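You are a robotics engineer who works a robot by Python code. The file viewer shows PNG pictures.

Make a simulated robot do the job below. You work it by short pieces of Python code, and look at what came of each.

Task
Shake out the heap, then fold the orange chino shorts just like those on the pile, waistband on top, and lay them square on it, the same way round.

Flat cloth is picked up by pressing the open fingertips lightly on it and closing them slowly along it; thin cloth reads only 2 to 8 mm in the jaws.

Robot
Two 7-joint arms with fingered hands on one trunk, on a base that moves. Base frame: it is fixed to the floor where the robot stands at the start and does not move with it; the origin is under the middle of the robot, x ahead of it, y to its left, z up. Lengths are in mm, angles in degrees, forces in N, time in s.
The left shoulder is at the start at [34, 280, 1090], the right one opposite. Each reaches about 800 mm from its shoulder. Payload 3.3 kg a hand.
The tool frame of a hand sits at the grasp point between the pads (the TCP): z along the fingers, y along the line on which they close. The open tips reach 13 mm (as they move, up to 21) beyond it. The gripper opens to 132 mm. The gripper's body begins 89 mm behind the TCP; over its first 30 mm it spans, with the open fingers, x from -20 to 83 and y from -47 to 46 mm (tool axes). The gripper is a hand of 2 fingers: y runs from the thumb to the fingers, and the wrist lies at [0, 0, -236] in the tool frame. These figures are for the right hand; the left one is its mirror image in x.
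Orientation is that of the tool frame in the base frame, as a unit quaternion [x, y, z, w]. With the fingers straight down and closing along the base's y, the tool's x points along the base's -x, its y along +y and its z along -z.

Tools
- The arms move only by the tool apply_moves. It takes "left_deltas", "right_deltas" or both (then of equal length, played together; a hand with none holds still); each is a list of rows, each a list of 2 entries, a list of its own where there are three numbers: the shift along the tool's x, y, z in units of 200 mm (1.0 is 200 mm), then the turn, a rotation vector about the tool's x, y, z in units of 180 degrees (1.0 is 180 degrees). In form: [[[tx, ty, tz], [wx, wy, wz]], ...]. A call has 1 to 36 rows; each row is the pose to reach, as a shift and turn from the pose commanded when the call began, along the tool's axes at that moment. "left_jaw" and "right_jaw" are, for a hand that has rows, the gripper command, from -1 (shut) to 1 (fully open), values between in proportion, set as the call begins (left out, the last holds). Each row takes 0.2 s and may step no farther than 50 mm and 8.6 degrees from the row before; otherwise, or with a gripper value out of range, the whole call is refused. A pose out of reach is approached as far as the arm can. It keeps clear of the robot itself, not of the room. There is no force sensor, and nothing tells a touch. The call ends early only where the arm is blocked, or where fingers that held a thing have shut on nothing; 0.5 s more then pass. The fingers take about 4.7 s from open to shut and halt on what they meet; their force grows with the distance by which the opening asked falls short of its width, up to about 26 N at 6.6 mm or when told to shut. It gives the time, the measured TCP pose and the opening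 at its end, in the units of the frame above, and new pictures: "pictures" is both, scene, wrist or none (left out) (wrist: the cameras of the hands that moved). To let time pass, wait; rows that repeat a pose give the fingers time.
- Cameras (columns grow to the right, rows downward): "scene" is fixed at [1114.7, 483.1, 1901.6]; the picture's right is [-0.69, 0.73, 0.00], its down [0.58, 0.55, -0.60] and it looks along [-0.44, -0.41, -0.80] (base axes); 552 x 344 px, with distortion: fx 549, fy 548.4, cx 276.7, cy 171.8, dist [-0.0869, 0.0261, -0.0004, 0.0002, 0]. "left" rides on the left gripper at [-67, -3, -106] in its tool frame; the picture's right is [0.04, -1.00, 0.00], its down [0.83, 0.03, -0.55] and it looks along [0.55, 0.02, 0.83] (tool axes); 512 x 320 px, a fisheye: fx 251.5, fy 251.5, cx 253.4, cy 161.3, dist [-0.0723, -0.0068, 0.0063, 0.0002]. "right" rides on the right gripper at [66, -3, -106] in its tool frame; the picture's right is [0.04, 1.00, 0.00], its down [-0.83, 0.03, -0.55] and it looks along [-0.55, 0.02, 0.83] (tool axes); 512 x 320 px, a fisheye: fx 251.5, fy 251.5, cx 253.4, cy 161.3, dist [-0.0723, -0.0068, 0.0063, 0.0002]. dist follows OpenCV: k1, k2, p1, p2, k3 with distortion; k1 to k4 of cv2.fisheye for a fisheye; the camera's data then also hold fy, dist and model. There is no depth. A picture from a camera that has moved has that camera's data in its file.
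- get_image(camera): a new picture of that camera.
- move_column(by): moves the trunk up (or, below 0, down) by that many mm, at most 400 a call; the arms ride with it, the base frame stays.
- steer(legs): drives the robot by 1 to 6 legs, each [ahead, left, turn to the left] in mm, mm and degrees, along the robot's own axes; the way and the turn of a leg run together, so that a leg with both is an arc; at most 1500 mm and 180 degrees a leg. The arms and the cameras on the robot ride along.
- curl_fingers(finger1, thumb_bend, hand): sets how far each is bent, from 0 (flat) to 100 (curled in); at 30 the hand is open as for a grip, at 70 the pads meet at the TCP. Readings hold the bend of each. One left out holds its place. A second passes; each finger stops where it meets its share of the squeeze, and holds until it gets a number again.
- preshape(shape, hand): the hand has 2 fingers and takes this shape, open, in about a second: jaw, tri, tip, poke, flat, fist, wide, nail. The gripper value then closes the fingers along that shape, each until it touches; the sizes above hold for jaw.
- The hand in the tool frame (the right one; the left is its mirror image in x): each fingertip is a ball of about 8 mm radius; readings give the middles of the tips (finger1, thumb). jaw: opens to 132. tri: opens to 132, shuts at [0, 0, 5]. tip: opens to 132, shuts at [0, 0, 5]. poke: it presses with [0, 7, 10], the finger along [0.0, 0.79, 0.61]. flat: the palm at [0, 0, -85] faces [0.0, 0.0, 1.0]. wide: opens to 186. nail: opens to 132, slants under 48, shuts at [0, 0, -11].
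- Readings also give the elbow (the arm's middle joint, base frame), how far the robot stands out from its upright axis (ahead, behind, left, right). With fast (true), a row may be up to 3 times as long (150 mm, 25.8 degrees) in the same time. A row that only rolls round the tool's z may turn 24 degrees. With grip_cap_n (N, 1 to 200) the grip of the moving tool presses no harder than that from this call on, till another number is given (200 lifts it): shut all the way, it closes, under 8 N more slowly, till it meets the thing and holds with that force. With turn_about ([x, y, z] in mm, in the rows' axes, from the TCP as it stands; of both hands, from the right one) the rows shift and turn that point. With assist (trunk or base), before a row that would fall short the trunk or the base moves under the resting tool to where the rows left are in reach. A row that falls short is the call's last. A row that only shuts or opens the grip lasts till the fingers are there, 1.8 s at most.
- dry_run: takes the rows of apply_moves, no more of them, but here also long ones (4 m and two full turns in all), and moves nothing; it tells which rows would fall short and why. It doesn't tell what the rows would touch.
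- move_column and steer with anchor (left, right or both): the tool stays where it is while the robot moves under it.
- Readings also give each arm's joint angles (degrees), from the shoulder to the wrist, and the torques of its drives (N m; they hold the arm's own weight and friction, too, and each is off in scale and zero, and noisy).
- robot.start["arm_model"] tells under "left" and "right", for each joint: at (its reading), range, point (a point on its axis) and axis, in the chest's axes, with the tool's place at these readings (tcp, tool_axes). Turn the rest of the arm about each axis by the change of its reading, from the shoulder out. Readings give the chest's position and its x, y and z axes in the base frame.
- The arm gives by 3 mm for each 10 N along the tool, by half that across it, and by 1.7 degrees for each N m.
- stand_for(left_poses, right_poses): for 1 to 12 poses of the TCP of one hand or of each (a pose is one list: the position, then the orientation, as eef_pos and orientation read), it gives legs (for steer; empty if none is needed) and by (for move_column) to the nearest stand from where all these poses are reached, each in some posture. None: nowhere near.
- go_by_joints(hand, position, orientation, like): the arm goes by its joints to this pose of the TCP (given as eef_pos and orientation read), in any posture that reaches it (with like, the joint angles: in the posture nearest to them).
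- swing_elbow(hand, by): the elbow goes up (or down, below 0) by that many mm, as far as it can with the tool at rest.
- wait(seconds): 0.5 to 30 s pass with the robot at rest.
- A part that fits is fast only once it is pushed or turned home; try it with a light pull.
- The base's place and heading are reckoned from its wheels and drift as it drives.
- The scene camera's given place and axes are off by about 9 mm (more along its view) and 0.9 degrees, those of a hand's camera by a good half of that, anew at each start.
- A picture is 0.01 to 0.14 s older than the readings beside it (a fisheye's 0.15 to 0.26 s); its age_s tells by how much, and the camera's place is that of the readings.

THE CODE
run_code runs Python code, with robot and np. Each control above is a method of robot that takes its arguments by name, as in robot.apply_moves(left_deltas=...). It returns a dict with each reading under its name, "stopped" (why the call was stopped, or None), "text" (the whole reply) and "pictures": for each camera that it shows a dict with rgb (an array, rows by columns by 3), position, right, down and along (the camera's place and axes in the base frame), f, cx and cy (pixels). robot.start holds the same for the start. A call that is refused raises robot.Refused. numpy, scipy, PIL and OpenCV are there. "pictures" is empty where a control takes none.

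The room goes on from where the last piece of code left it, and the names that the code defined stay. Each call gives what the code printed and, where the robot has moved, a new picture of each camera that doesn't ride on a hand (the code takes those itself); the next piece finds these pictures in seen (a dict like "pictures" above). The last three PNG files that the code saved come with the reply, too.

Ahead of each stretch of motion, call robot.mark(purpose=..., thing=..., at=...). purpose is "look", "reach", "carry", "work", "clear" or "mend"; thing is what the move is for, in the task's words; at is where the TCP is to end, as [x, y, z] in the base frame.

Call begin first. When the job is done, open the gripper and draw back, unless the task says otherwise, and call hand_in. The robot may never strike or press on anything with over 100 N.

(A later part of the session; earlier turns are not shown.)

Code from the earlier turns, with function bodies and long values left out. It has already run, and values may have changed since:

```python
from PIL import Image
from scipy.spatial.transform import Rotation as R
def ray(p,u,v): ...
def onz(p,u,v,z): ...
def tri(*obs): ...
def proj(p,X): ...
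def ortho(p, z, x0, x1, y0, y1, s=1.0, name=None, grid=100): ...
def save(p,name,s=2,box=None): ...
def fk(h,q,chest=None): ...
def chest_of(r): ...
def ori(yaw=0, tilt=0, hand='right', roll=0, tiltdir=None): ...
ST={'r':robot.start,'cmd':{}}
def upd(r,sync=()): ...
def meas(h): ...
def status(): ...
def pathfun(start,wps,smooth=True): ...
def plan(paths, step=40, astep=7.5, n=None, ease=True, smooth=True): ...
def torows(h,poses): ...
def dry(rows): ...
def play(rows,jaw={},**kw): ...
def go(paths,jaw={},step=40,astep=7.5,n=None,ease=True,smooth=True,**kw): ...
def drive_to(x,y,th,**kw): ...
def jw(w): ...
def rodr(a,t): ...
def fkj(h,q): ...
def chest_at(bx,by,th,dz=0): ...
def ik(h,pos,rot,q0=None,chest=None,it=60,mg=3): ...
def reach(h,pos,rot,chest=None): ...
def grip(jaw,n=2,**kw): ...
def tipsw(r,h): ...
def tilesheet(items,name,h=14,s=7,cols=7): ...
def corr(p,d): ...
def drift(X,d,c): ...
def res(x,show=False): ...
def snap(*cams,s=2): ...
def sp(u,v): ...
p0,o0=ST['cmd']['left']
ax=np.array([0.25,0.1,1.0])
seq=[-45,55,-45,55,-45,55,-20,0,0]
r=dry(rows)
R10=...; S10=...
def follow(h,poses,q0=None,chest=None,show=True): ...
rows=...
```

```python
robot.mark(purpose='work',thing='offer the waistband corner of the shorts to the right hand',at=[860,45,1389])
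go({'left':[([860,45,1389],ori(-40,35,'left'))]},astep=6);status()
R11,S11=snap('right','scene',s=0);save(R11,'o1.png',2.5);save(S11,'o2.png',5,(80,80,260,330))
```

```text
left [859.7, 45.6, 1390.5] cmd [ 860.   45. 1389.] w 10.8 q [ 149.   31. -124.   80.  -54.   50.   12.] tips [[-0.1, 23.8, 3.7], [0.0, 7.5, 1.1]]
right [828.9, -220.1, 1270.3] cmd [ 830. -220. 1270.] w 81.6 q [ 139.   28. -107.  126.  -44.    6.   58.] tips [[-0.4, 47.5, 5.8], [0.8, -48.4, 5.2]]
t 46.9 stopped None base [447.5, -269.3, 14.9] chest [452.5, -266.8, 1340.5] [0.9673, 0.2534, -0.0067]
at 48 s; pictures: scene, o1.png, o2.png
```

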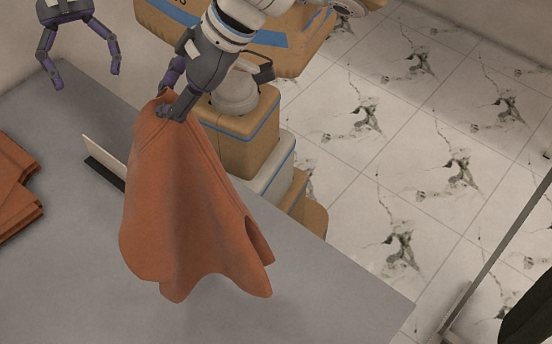

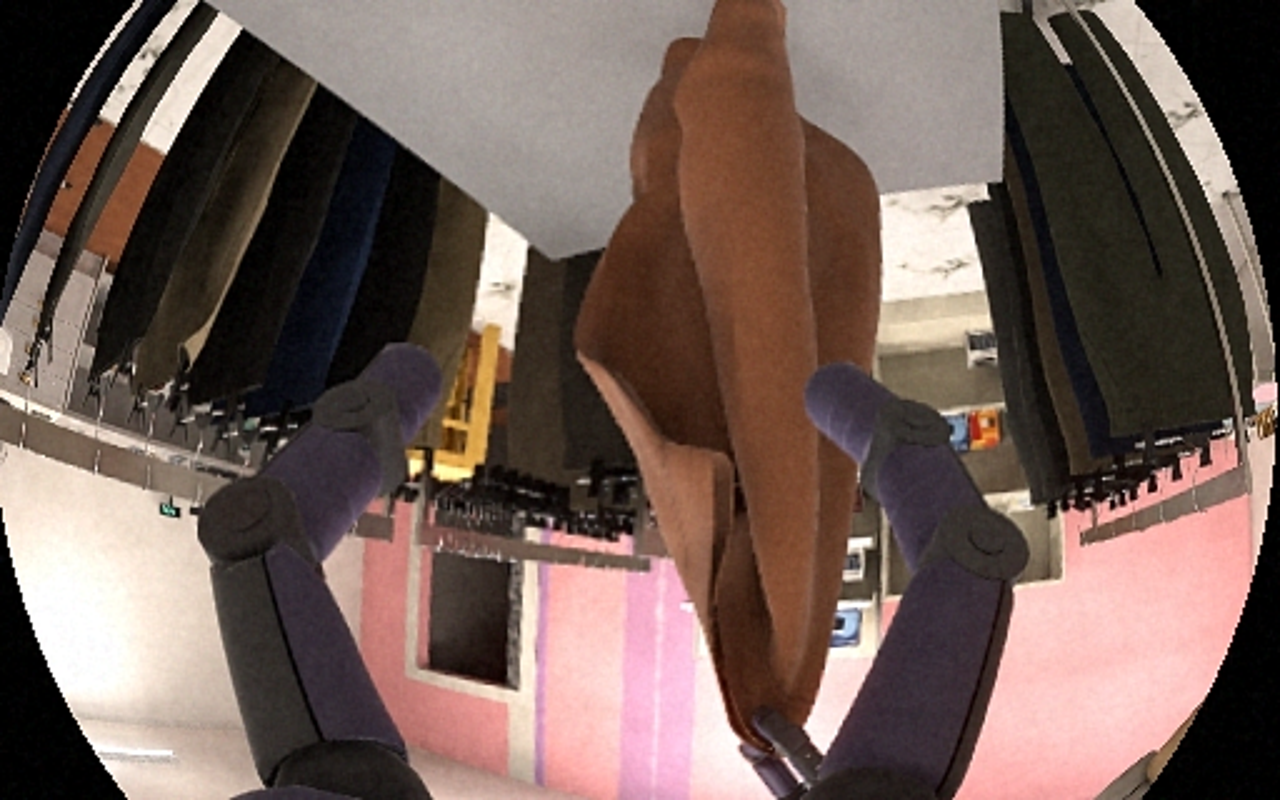

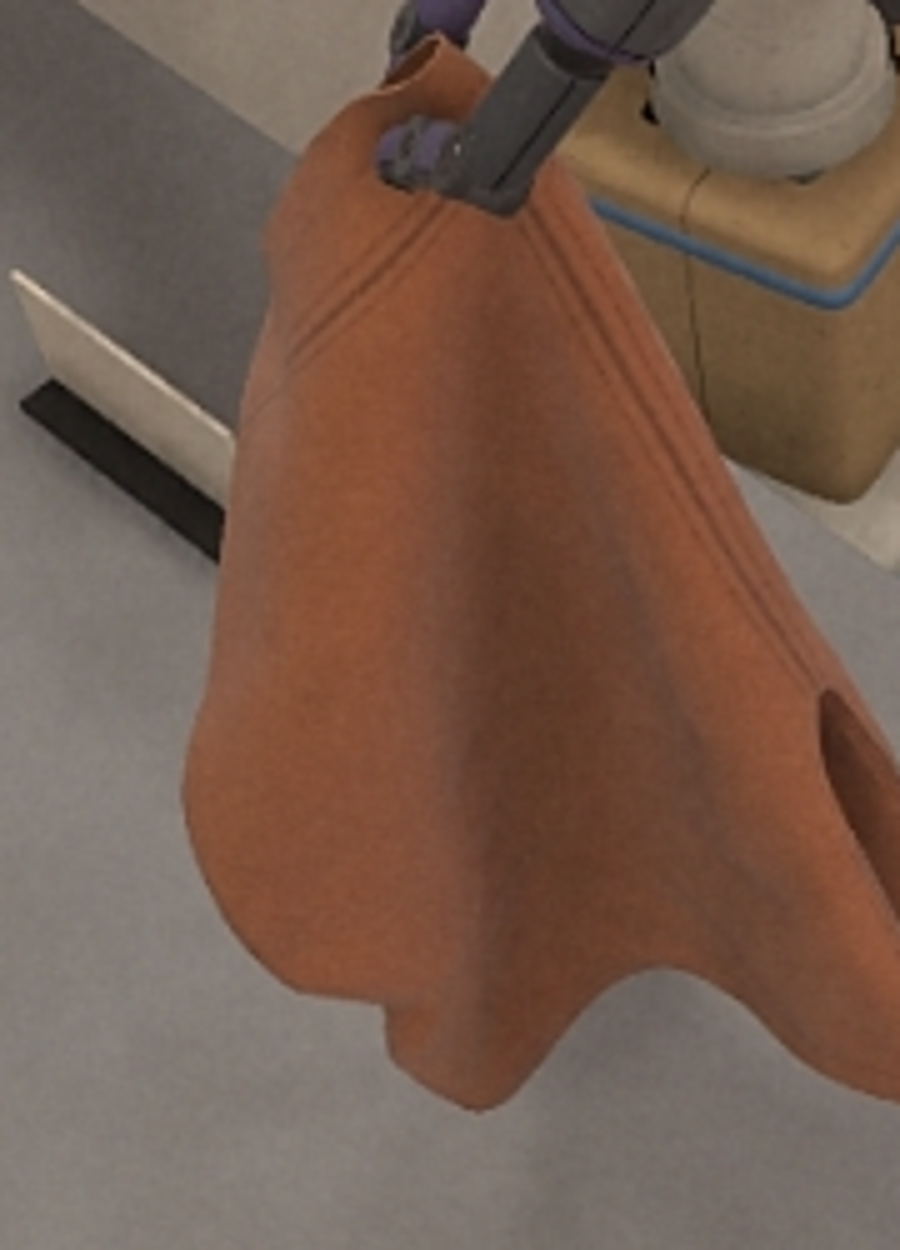

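```python
R12,S12=snap('right','scene',s=0)
a=np.array(Image.fromarray(R11['rgb']).crop((220,120,350,310)).resize((780,1140),Image.BICUBIC));b=np.array(Image.fromarray(R12['rgb']).crop((220,120,350,310)).resize((780,1140),Image.BICUBIC))
Image.fromarray(np.clip(np.hstack([a,b])*1.4,0,255).astype(np.uint8)).save('o1.png');save(S12,'o2.png',8,(100,80,200,220))
```

```text
at 50 s; pictures: o1.png, o2.png
```

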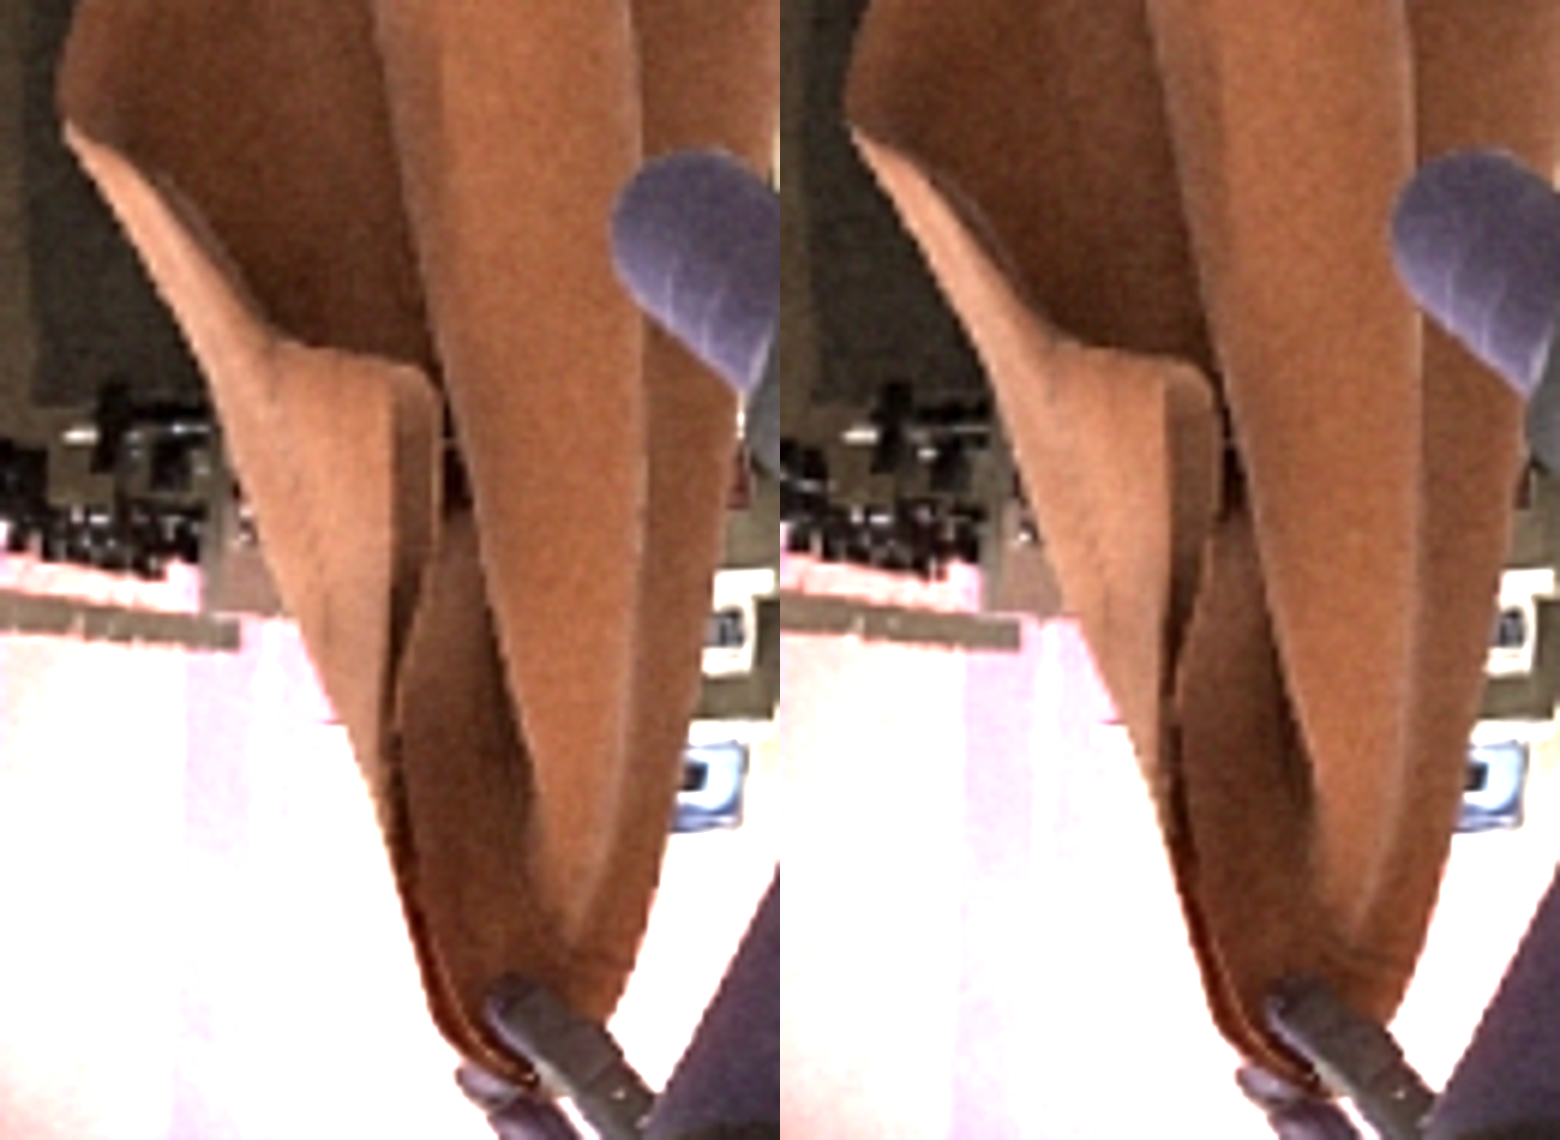

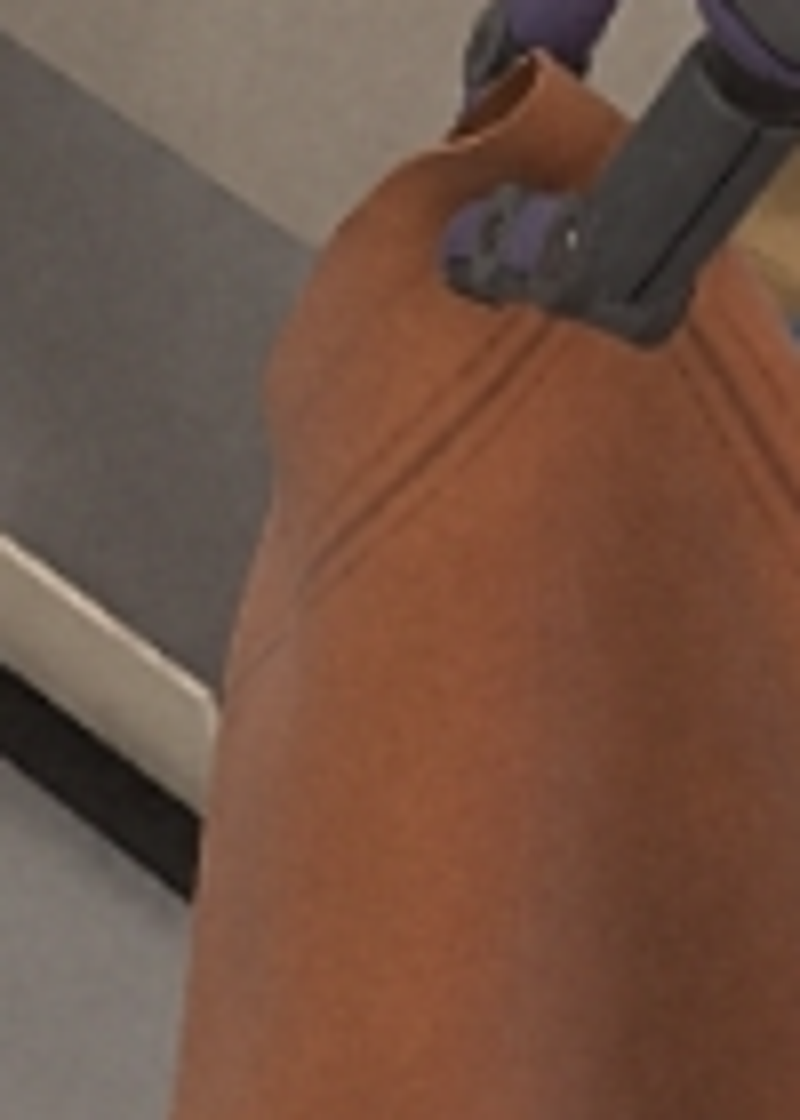

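```python
g=np.mean(tipsw(ST['r'],'left'),0);print(g.round())
def rp(u,v): return (220+u/6-.4,120+v/6-.4)
def onsphere(p,u,v,c,rad):
    o,d=ray(p,u,v);b=d@(c-o);h=np.linalg.norm(c-o)**2-b*b
    s=np.sqrt(max(rad**2-h,0));return (o+d*(b-s)).round(),(o+d*(b+s)).round(),round(np.sqrt(h))
print('corner',onsphere(R12,*rp(415,372),g,166))
print('seam end',onsphere(R12,*rp(272,345),g,175))
for uv in[(415,372),(272,345),(70,130),(445,380),(540,380)]:
    o,d=ray(R12,*rp(*uv));print(uv,[(o+d*t).round().tolist() for t in(260,290,320,350)],[proj(S12,o+d*t)[0].round().tolist() for t in(260,290,320,350)])
```

```text
[ 851.   33. 1388.]
corner (array([ 855.,  -53., 1247.]), array([ 881.,   41., 1226.]), 158)
seam end (array([ 886.,  -50., 1238.]), array([ 906.,    2., 1225.]), 173)
(415, 372) [[846.0, -85.0, 1254.0], [854.0, -57.0, 1247.0], [862.0, -29.0, 1241.0], [870.0, -0.0, 1235.0]] [[128.0, 127.0], [136.0, 141.0], [144.0, 156.0], [153.0, 172.0]]
(272, 345) [[869.0, -94.0, 1249.0], [880.0, -66.0, 1242.0], [890.0, -39.0, 1236.0], [901.0, -12.0, 1229.0]] [[114.0, 134.0], [120.0, 149.0], [127.0, 165.0], [133.0, 182.0]]
(70, 130) [[898.0, -119.0, 1215.0], [911.0, -94.0, 1205.0], [925.0, -70.0, 1194.0], [939.0, -45.0, 1183.0]] [[96.0, 149.0], [99.0, 166.0], [103.0, 183.0], [107.0, 201.0]]
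(445, 380) [[841.0, -83.0, 1255.0], [848.0, -55.0, 1249.0], [856.0, -27.0, 1243.0], [863.0, 2.0, 1237.0]] [[131.0, 125.0], [140.0, 140.0], [148.0, 154.0], [157.0, 169.0]]
(540, 380) [[825.0, -80.0, 1255.0], [831.0, -51.0, 1249.0], [836.0, -22.0, 1243.0], [841.0, 7.0, 1237.0]] [[141.0, 121.0], [150.0, 134.0], [160.0, 148.0], [170.0, 163.0]]
at 50 s; pictures: none, as the robot has not moved
```

```python
rows=plan({'right':[([812,-97,1256],ori(35,62))]},astep=6)
follow('right',rows['right']);r=dry(rows)
if 'short' not in r['text']:
    robot.mark(purpose='reach',thing='waistband corner of the orange chino shorts',at=[872,-45,1252])
    play(rows,{'right':jw(45)});status()
    R13,S13=snap('right','scene',s=0);save(R13,'o1.png',2.5)
```

```text
right end q [ 145.  -21. -106.  116.  -66.  -24.  123.] maxerr 0.0 elbow y -588.0 -367.0
right hand would fall short: row 7, 8 (row 7: the arm would meet the robot's body; short by 11.0 mm and 3.0 degrees; another posture of the arm reaches the last pose; with assist the robot looks for a place from which the rows are in reach)
right fingertips at the last pose, as now bent (base frame): [[788.0, -55.0, 1254.0], [842.0, -134.0, 1254.0]]
at 52 s; pictures: scene
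```

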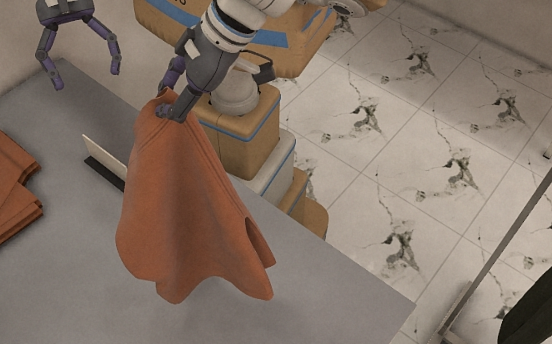

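```python
rows=plan({'left':[([865,45,1389],ori(-10,35,'left'))],'right':[([845,-150,1260],ori(58,58))]},astep=4.5)
r=dry(rows)
if 'short' not in r['text']:
    robot.mark(purpose='reach',thing='waistband corner of the orange chino shorts',at=[915,-35,1250])
    play(rows,{'right':jw(48)});status()
    R13,S13=snap('right','scene',s=0);save(R13,'o1.png',2.5);save(S13,'o2.png',6,(70,80,220,260))
```

```text
every row is in reach
left fingertips at the last pose, as now bent (base frame): [[863.0, 21.0, 1387.0], [864.0, 38.0, 1390.0]]
right fingertips at the last pose, as now bent (base frame): [[806.0, -121.0, 1257.0], [887.0, -172.0, 1258.0]]
left [865.0, 44.6, 1390.5] cmd [ 865.   45. 1389.] w 10.6 q [ 152.   28. -118.   91.  -62.   31.   45.] tips [[-0.1, 23.8, 3.7], [0.0, 7.5, 1.1]]
right [844.0, -149.8, 1260.2] cmd [ 845. -150. 1260.] w 47.6 q [ 131.   18. -109.  128.  -40.  -28.   67.] tips [[0.1, 31.5, 5.9], [-0.2, -31.5, 5.1]]
t 55.2 stopped None base [447.5, -269.3, 14.9] chest [452.6, -266.7, 1340.7] [0.9673, 0.2534, -0.0068]
at 56 s; pictures: scene, o1.png, o2.png
```

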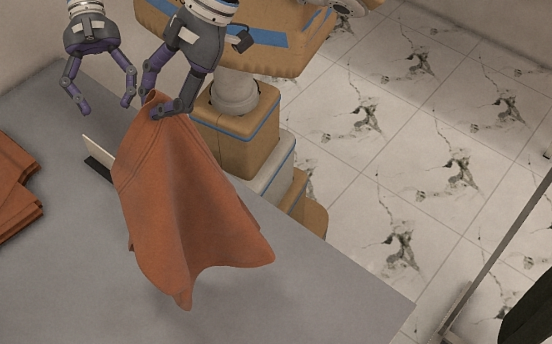

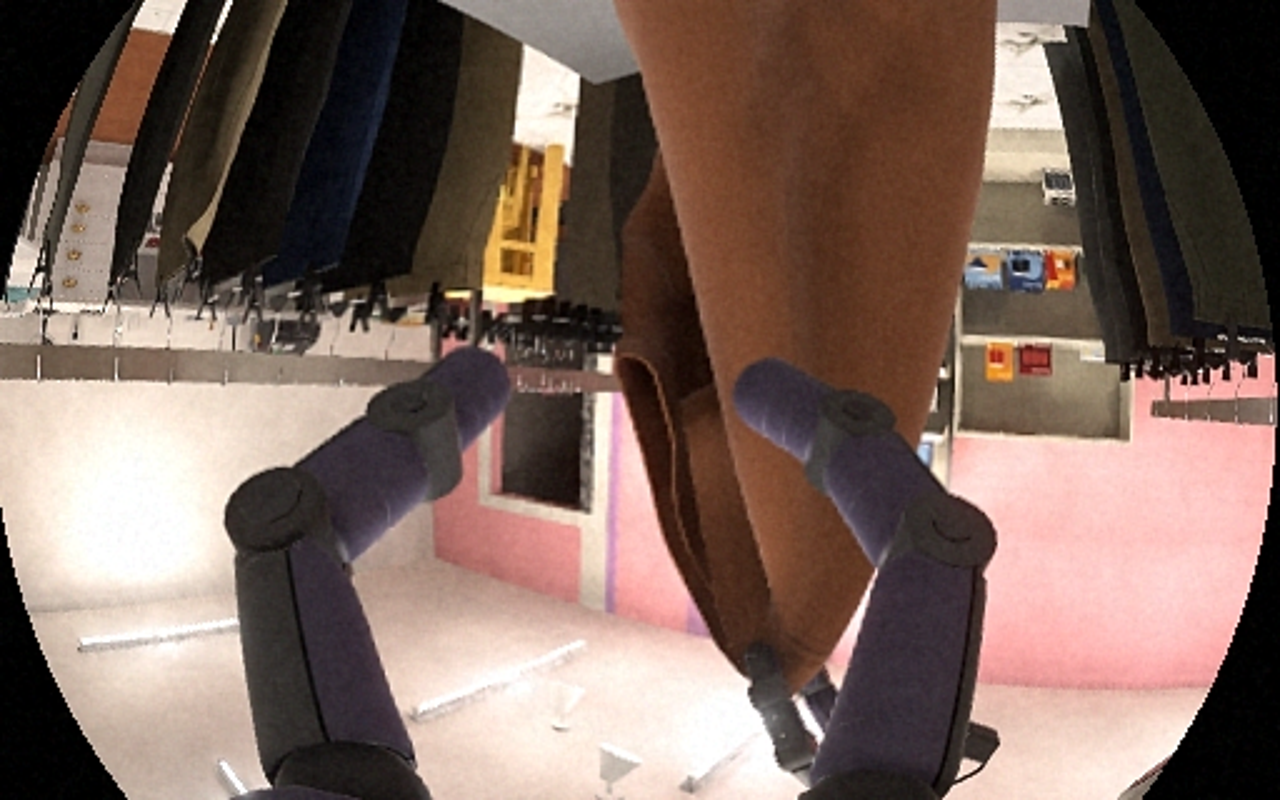

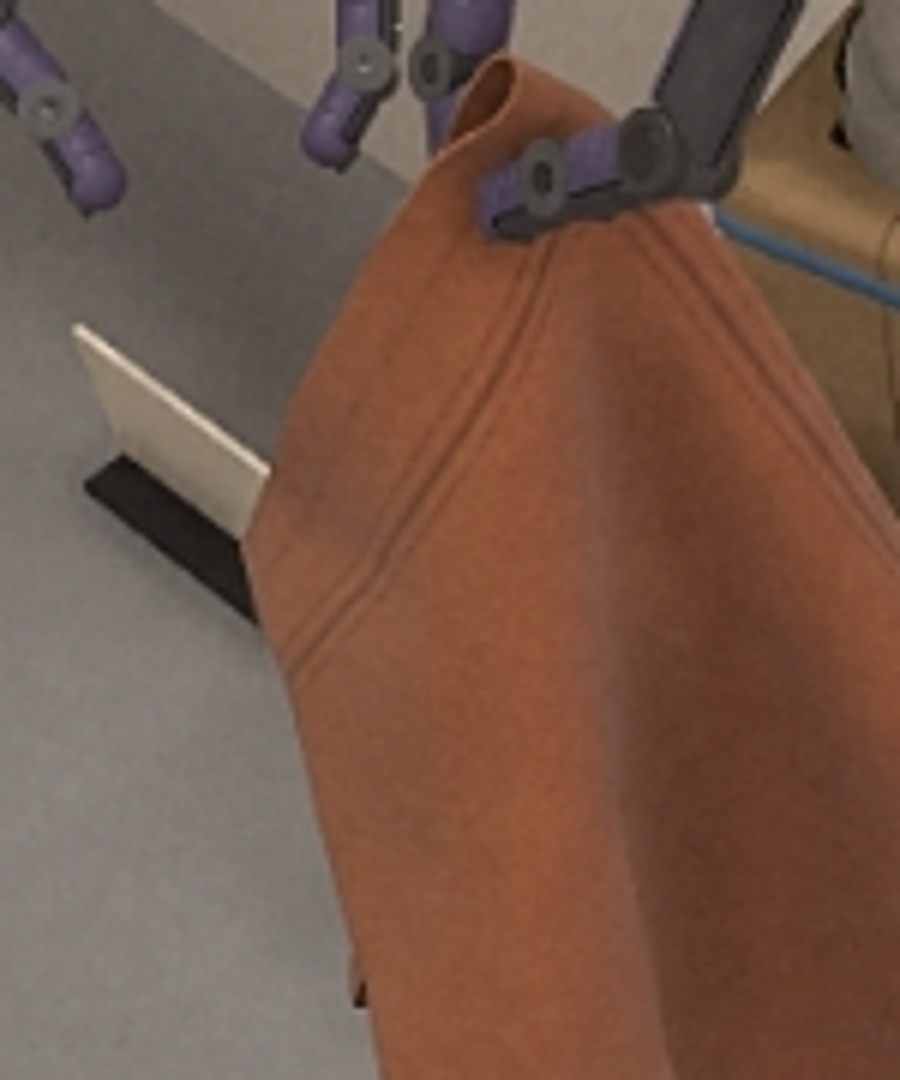

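```python
R14,S14=snap('right','scene',s=0)
a=np.array(Image.fromarray(R14['rgb']).crop((230,90,330,280)).resize((600,1140),Image.BICUBIC));b=np.array(Image.fromarray(S14['rgb']).crop((90,90,190,280)).resize((600,1140),Image.BICUBIC))
Image.fromarray(np.clip(np.hstack([a,b])*1.4,0,255).astype(np.uint8)).save('o1.png')
for uv in[(620,357),(635,355),(655,365)]: print(tri((S13,70+243/6-.4,80+545/6-.4),(R13,uv[0]/2.5-.3,uv[1]/2.5-.3)))
for uv in[(622,310),(622,330)]:print('seam',tri((S13,70+288/6-.4,80+672/6-.4),(R13,uv[0]/2.5-.3,uv[1]/2.5-.3)))
```

```text
(array([ 915.6,  -40.9, 1245.9]), [1.9, 1.9])
(array([ 912.9,  -39.6, 1245.2]), [5.0, 5.0])
(array([ 910.6,  -34.5, 1249.2]), [8.9, 8.9])
seam (array([ 927.2,  -18.7, 1222.9]), [0.1, 0.1])
seam (array([ 929.8,  -12.9, 1231.3]), [0.5, 0.5])
at 58 s; pictures: o1.png
```

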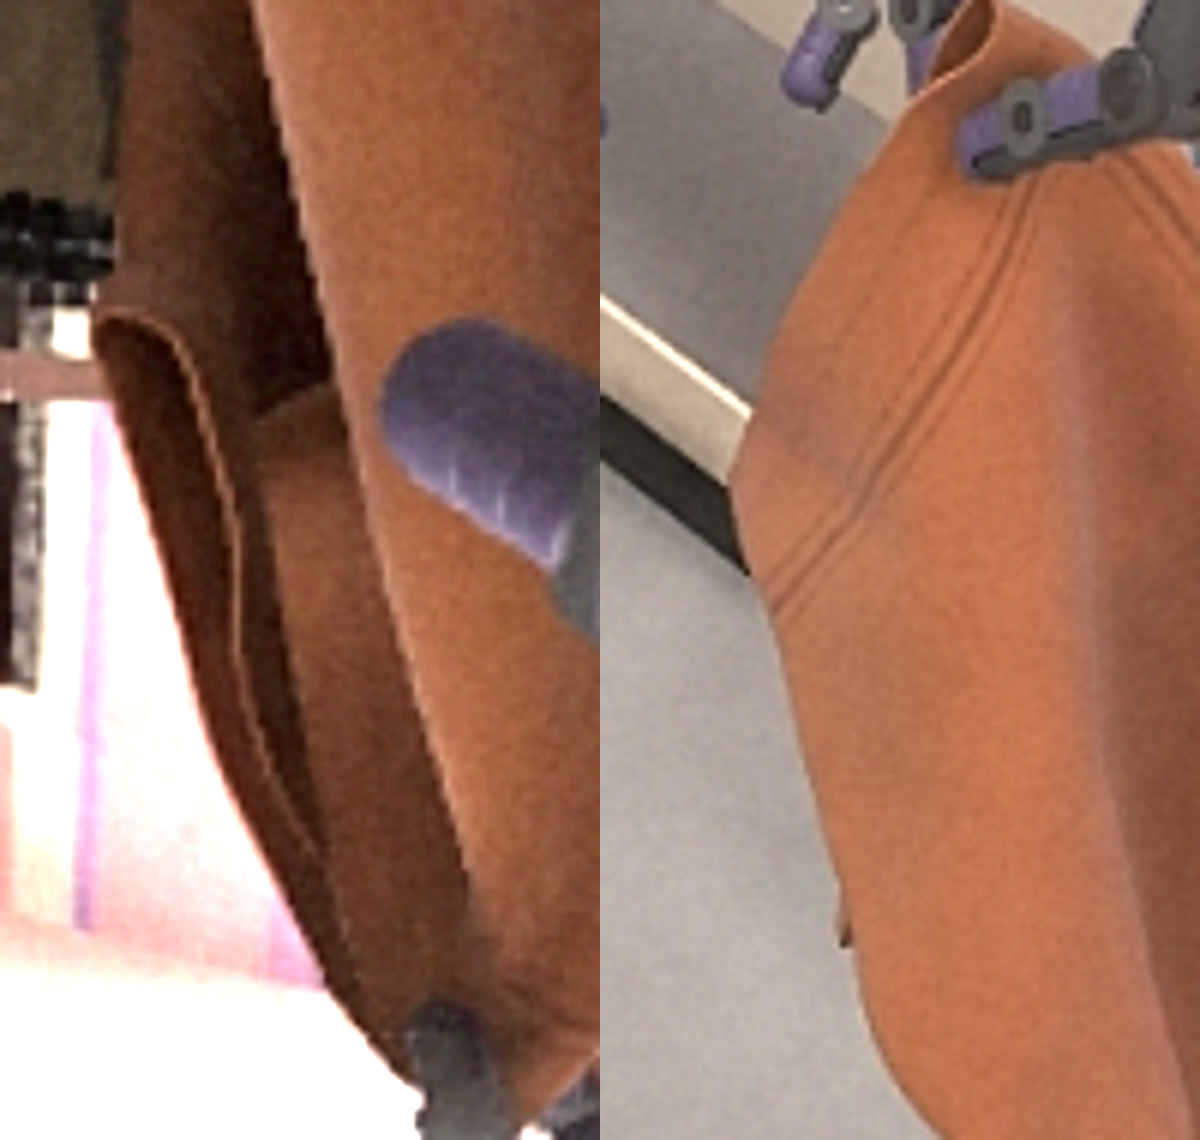

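```python
g=np.mean(tipsw(ST['r'],'left'),0)
for uv in[(260,425),(330,385),(265,480)]: print(onsphere(R14,230+uv[0]/6-.4,90+uv[1]/6-.4,g,150))
o=ori(58,60)
tip=np.array([919,-24,1252.]);T=tip-o.apply([0,0,5])
h=np.array([np.cos(np.radians(58)),np.sin(np.radians(58)),0])
rows=plan({'right':[(T-45*h+[0,0,3],o),(T,o)]},step=25)
r=dry(rows)
if 'short' not in r['text']:
    play(rows,{'right':jw(38)});status()
    R15,S15=snap('right','scene',s=0);save(R15,'o1.png',2.5);save(S15,'o2.png',8,(70,80,190,220))
```

```text
(array([ 879.,  -51., 1263.]), array([ 938.,   69., 1264.]), 134)
(array([ 872.,  -41., 1256.]), array([ 919.,   67., 1254.]), 138)
(array([ 872.,  -63., 1270.]), array([ 946.,   90., 1279.]), 124)
every row is in reach
right fingertips at the last pose, as now bent (base frame): [[891.0, -7.0, 1253.0], [945.0, -41.0, 1253.0]]
left [864.9, 45.3, 1390.4] cmd [ 865.   45. 1389.] w 10.6 q [ 152.   28. -118.   91.  -62.   31.   45.] tips [[-0.1, 23.8, 3.7], [0.0, 7.5, 1.1]]
right [916.0, -27.2, 1254.7] cmd [ 916.7  -27.7 1254.5] w 36.8 q [ 119.    1. -110.   92.  -31.  -19.   51.] tips [[-0.1, 26.9, 5.0], [0.1, -28.5, 5.6]]
t 60.5 stopped None base [447.5, -269.3, 14.9] chest [452.9, -265.7, 1341.3] [0.9673, 0.2534, -0.0072]
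at 61 s; pictures: scene, o1.png, o2.png
```

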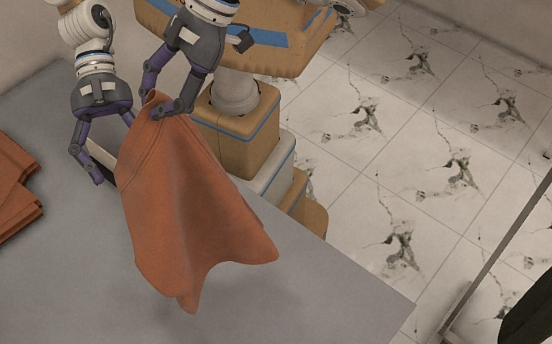

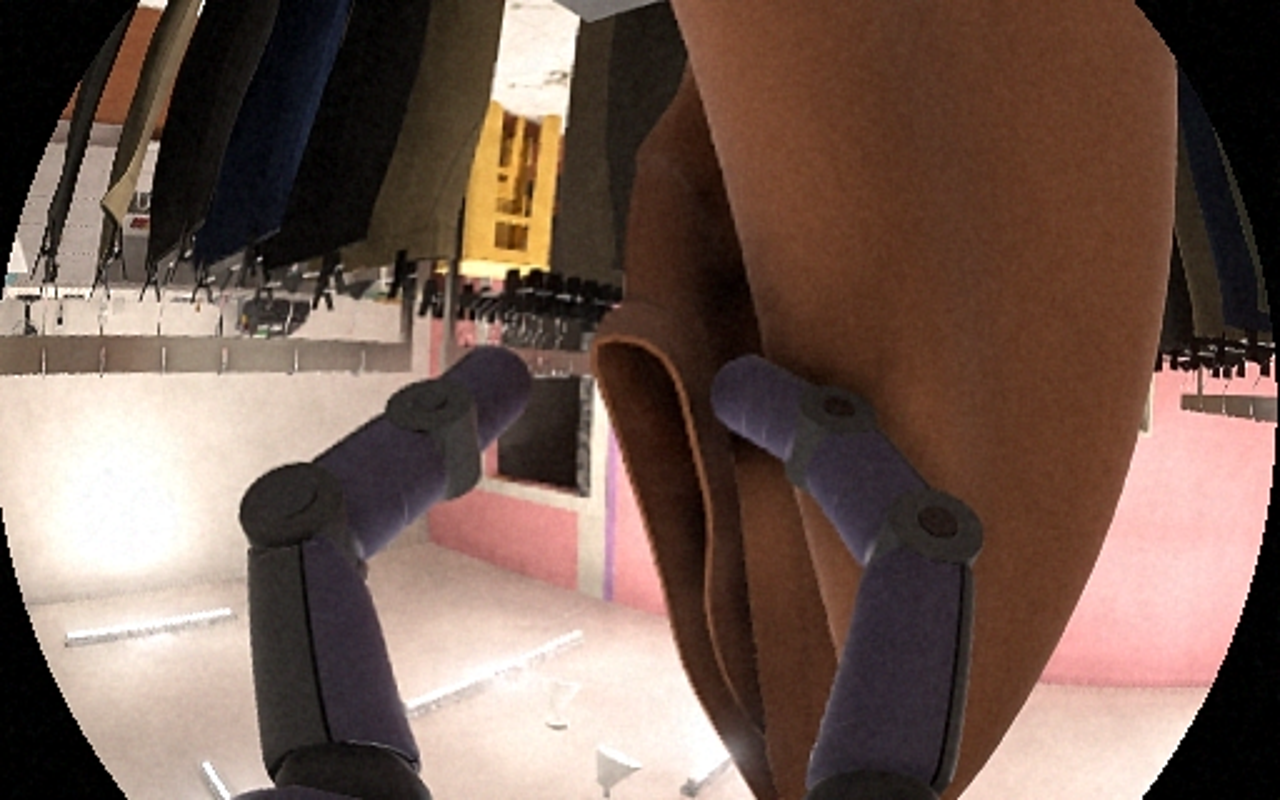

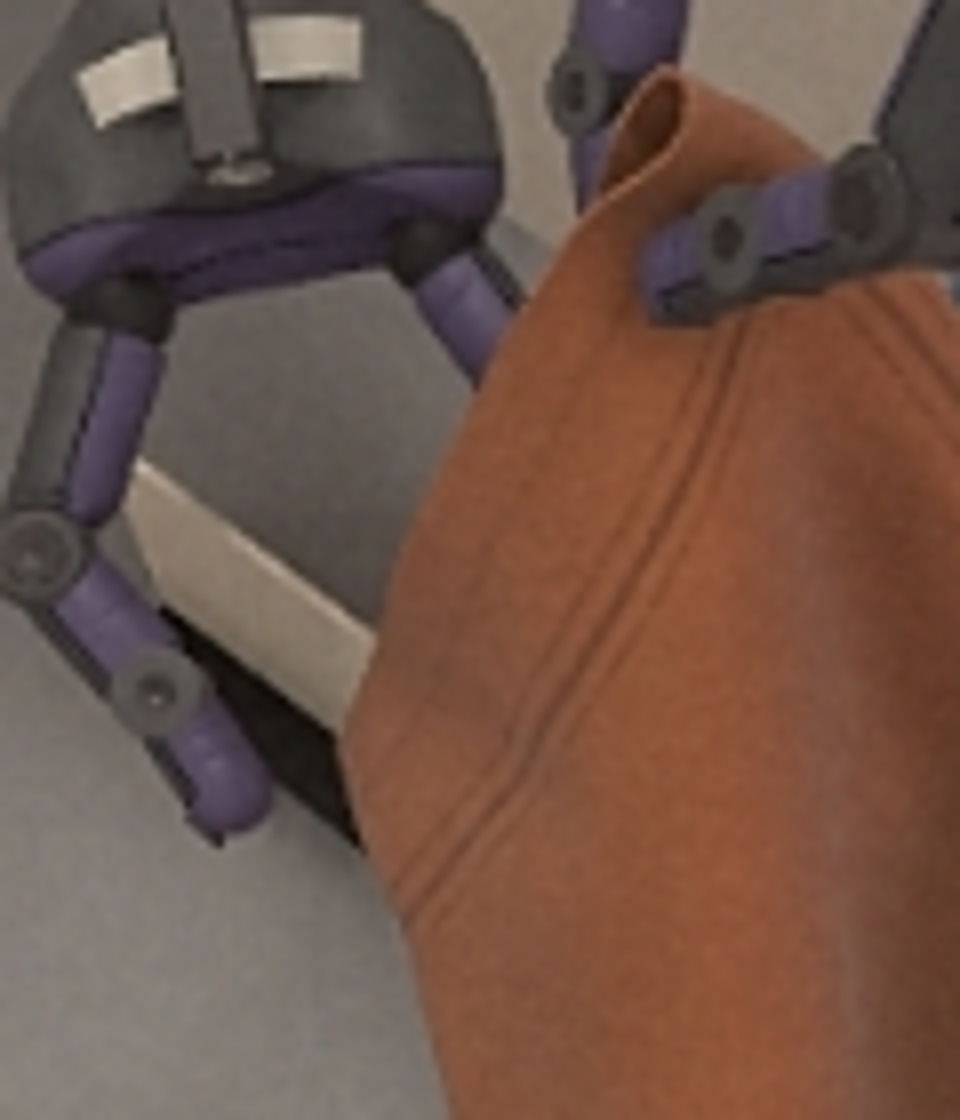

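```python
c,e=tri((S15,70+338/8-.4,80+745/8-.4),(R15,600/2.5-.3,345/2.5-.3));print(c,e)
s_,e=tri((S15,70+402/8-.4,80+908/8-.4),(R15,625/2.5-.3,303/2.5-.3));print(s_,e)
gp=c+.5*(s_-c)+22*(g-c)/np.linalg.norm(g-c);print('grasp',gp)
p,o=ST['cmd']['right'];d=o.inv().apply(gp-p-o.apply([0,0,5]));print('tool offset',d.round(1))
d[1]=np.clip(d[1],-4,4)
if np.linalg.norm(d)<30:
    go({'right':[(p+o.apply(d),o)]},n=2);grip({'right':-1},n=1);status()
    R16,S16=snap('right','scene',s=0);save(R16,'o1.png',2.5);save(S16,'o2.png',8,(70,80,190,220))
```

```text
[ 917.1  -36.7 1245.1] [0.8, 0.8]
[ 929.4   -6.5 1233.3] [0.2, 0.2]
grasp [ 916.17238983  -12.92577257 1258.13845856]
tool offset [-9.3  8.3  3.8]
left [864.9, 45.2, 1390.4] cmd [ 865.   45. 1389.] w 10.6 q [ 152.   28. -118.   91.  -62.   31.   45.] tips [[-0.1, 23.8, 3.7], [0.0, 7.5, 1.1]]
right [916.4, -18.8, 1261.2] cmd [ 917.5  -18.9 1260.6] w 0.0 q [ 119.   -1. -110.   89.  -32.  -18.   51.] tips [[0.1, 11.5, 6.6], [0.0, -5.0, 6.3]]
t 66.5 stopped None base [447.5, -269.3, 14.9] chest [452.9, -265.7, 1341.3] [0.9673, 0.2534, -0.0072]
at 67 s; pictures: scene, o1.png, o2.png
```

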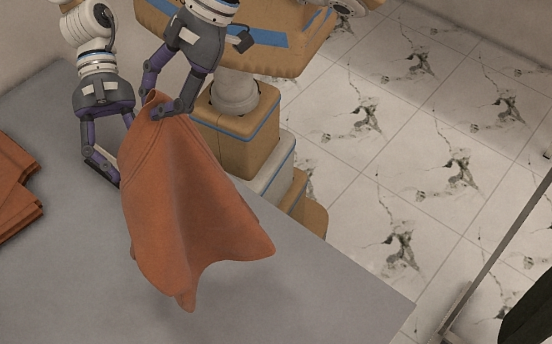

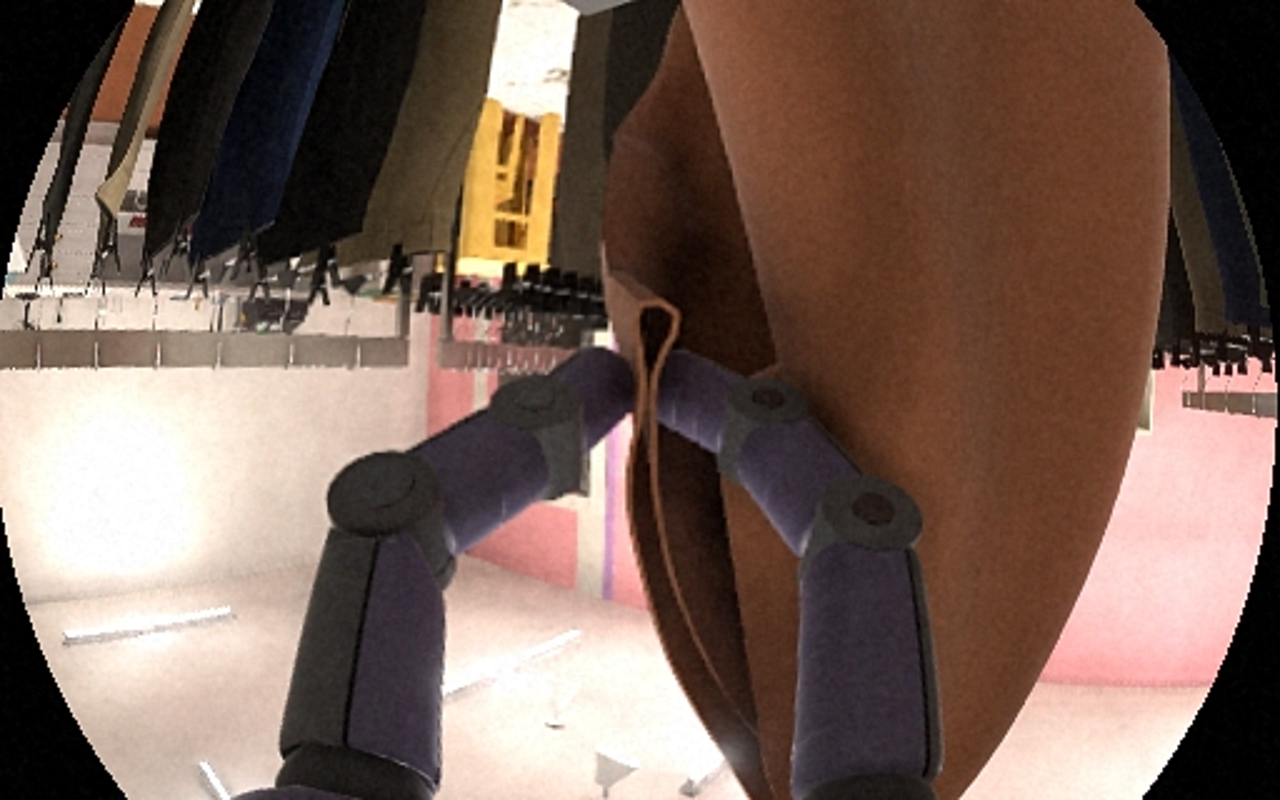

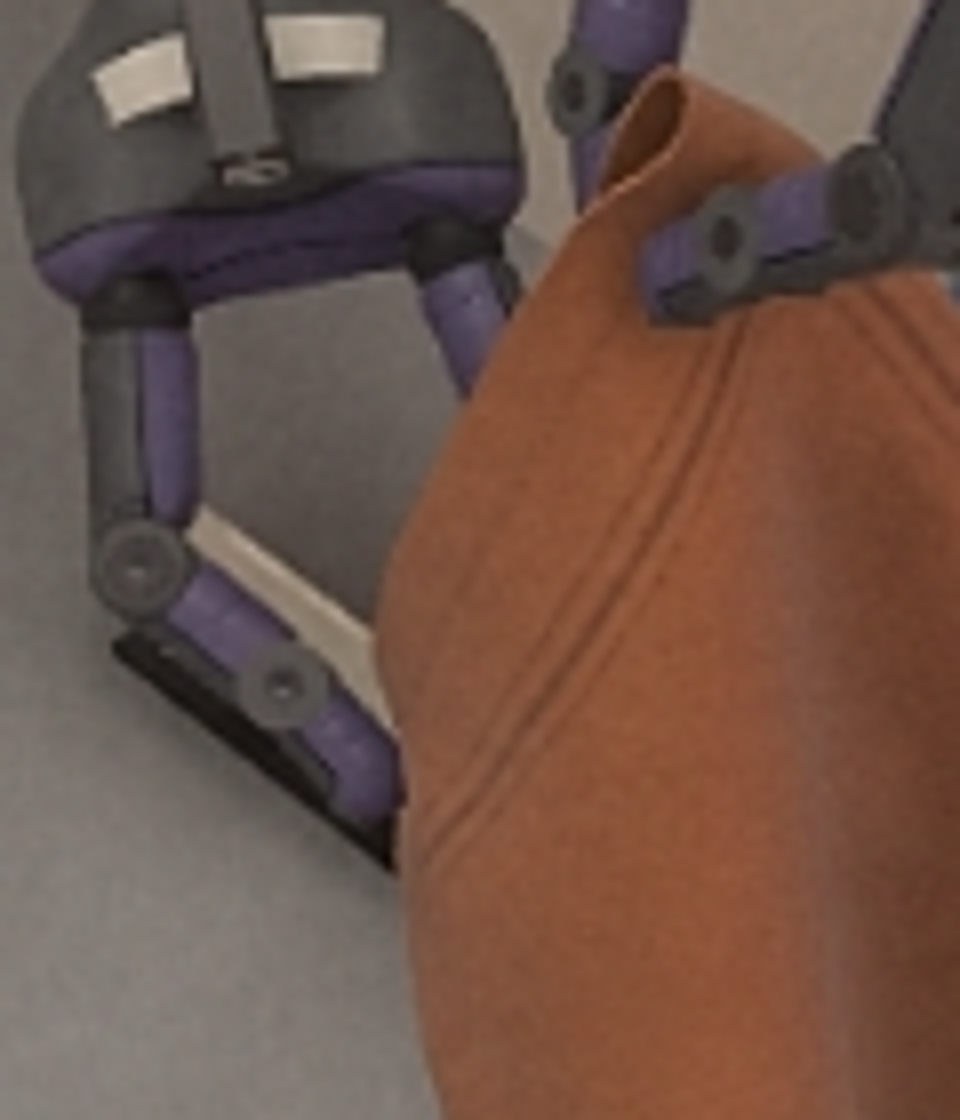

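```python
def rollz(o,a): return o*R.from_euler('z',a,degrees=True)
for sgn in(1,-1):
    rows=plan({'left':[([830,110,1440],ori(-10,35,'left')),([780,190,1380],ori(-20,40,'left')),([740,230,1250],ori(-35,45,'left'))],
     'right':[([905,-50,1320],rollz(ori(58,55),sgn*15)),([885,-90,1440],rollz(ori(58,52),sgn*90)),([865,-110,1490],rollz(ori(58,52),sgn*178))]},astep=8)
    follow('right',rows['right']);follow('left',rows['left']);print(len(rows['left']));dry(rows)
```

```text
right end q [ 141.  -22. -100.    4.  -83.   49.  171.] maxerr 51.5 elbow y -479.0 -359.0
left end q [ 163.   80. -143.  100.  -64.   35.  -17.] maxerr 0.0 elbow y 159.0 295.0
25
right hand would fall short: row 20, 21, 22, 23, 24, 25 (row 20: joint 5, 7 at its end (1 is at the shoulder); short by 3.0 mm and 4.0 degrees; another posture of the arm reaches the last pose; with assist the robot looks for a place from which the rows are in reach)
left fingertips at the last pose, as now bent (base frame): [[729.0, 209.0, 1248.0], [737.0, 224.0, 1250.0]]
right fingertips at the last pose, as now bent (base frame): [[877.0, -112.0, 1487.0], [862.0, -104.0, 1487.0]]
right end q [ 168.   -0. -137.   84.   -5.   35.  -98.] maxerr 0.0 elbow y -493.0 -443.0
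left end q [ 163.   80. -143.  100.  -64.   35.  -17.] maxerr 0.0 elbow y 159.0 295.0
25
every row is in reach
left fingertips at the last pose, as now bent (base frame): [[729.0, 209.0, 1248.0], [737.0, 224.0, 1250.0]]
right fingertips at the last pose, as now bent (base frame): [[877.0, -112.0, 1486.0], [862.0, -104.0, 1487.0]]
at 69 s; pictures: scene
```

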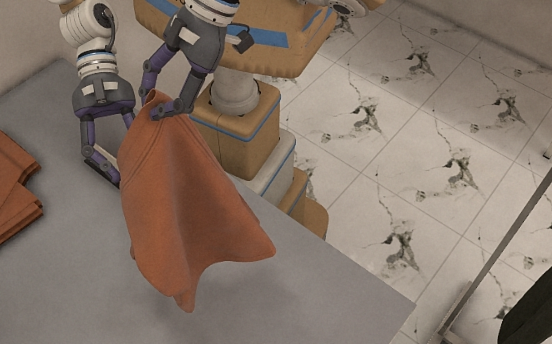

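```python
robot.mark(purpose='work',thing='shake out the shorts: hang them from one waistband corner',at=[865,-110,1490])
grip({'left':jw(55)},n=1)
rows=plan({'left':[([815,90,1435],ori(-10,35,'left')),([770,190,1340],ori(-25,40,'left')),([745,235,1160],ori(-50,45,'left'))],
 'right':[([905,-50,1320],rollz(ori(58,55),-15)),([885,-90,1440],rollz(ori(58,52),-90)),([865,-110,1490],rollz(ori(58,52),-178))]},astep=8)
r=dry(rows)
if 'short' not in r['text']:
    play(rows);status()
L17,R17,S17=snap('left','right','scene',s=0);save(L17,'o1.png',2);save(R17,'o3.png',2);save(S17,'o2.png',3.5,(0,0,280,344))
```

```text
every row is in reach
left fingertips at the last pose, as now bent (base frame): [[720.0, 210.0, 1157.0], [776.0, 256.0, 1157.0]]
right fingertips at the last pose, as now bent (base frame): [[877.0, -112.0, 1486.0], [862.0, -104.0, 1487.0]]
left [745.8, 235.2, 1161.0] cmd [ 745.  235. 1160.] w 55.4 q [ 128.   76. -127.   87.  -58.   43.  -42.] tips [[0.7, 35.7, 4.7], [0.0, -36.0, 5.1]]
right [864.2, -110.3, 1490.9] cmd [ 865. -110. 1490.] w 0.0 q [ 159.    6. -116.   82.  -33.   32. -113.] tips [[0.1, 11.5, 6.6], [-0.1, -5.5, 4.7]]
t 76.5 stopped None base [447.5, -269.3, 14.9] chest [451.5, -264.7, 1340.7] [0.9674, 0.2533, -0.0063]
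at 78 s; pictures: scene, o1.png, o3.png, o2.png
```

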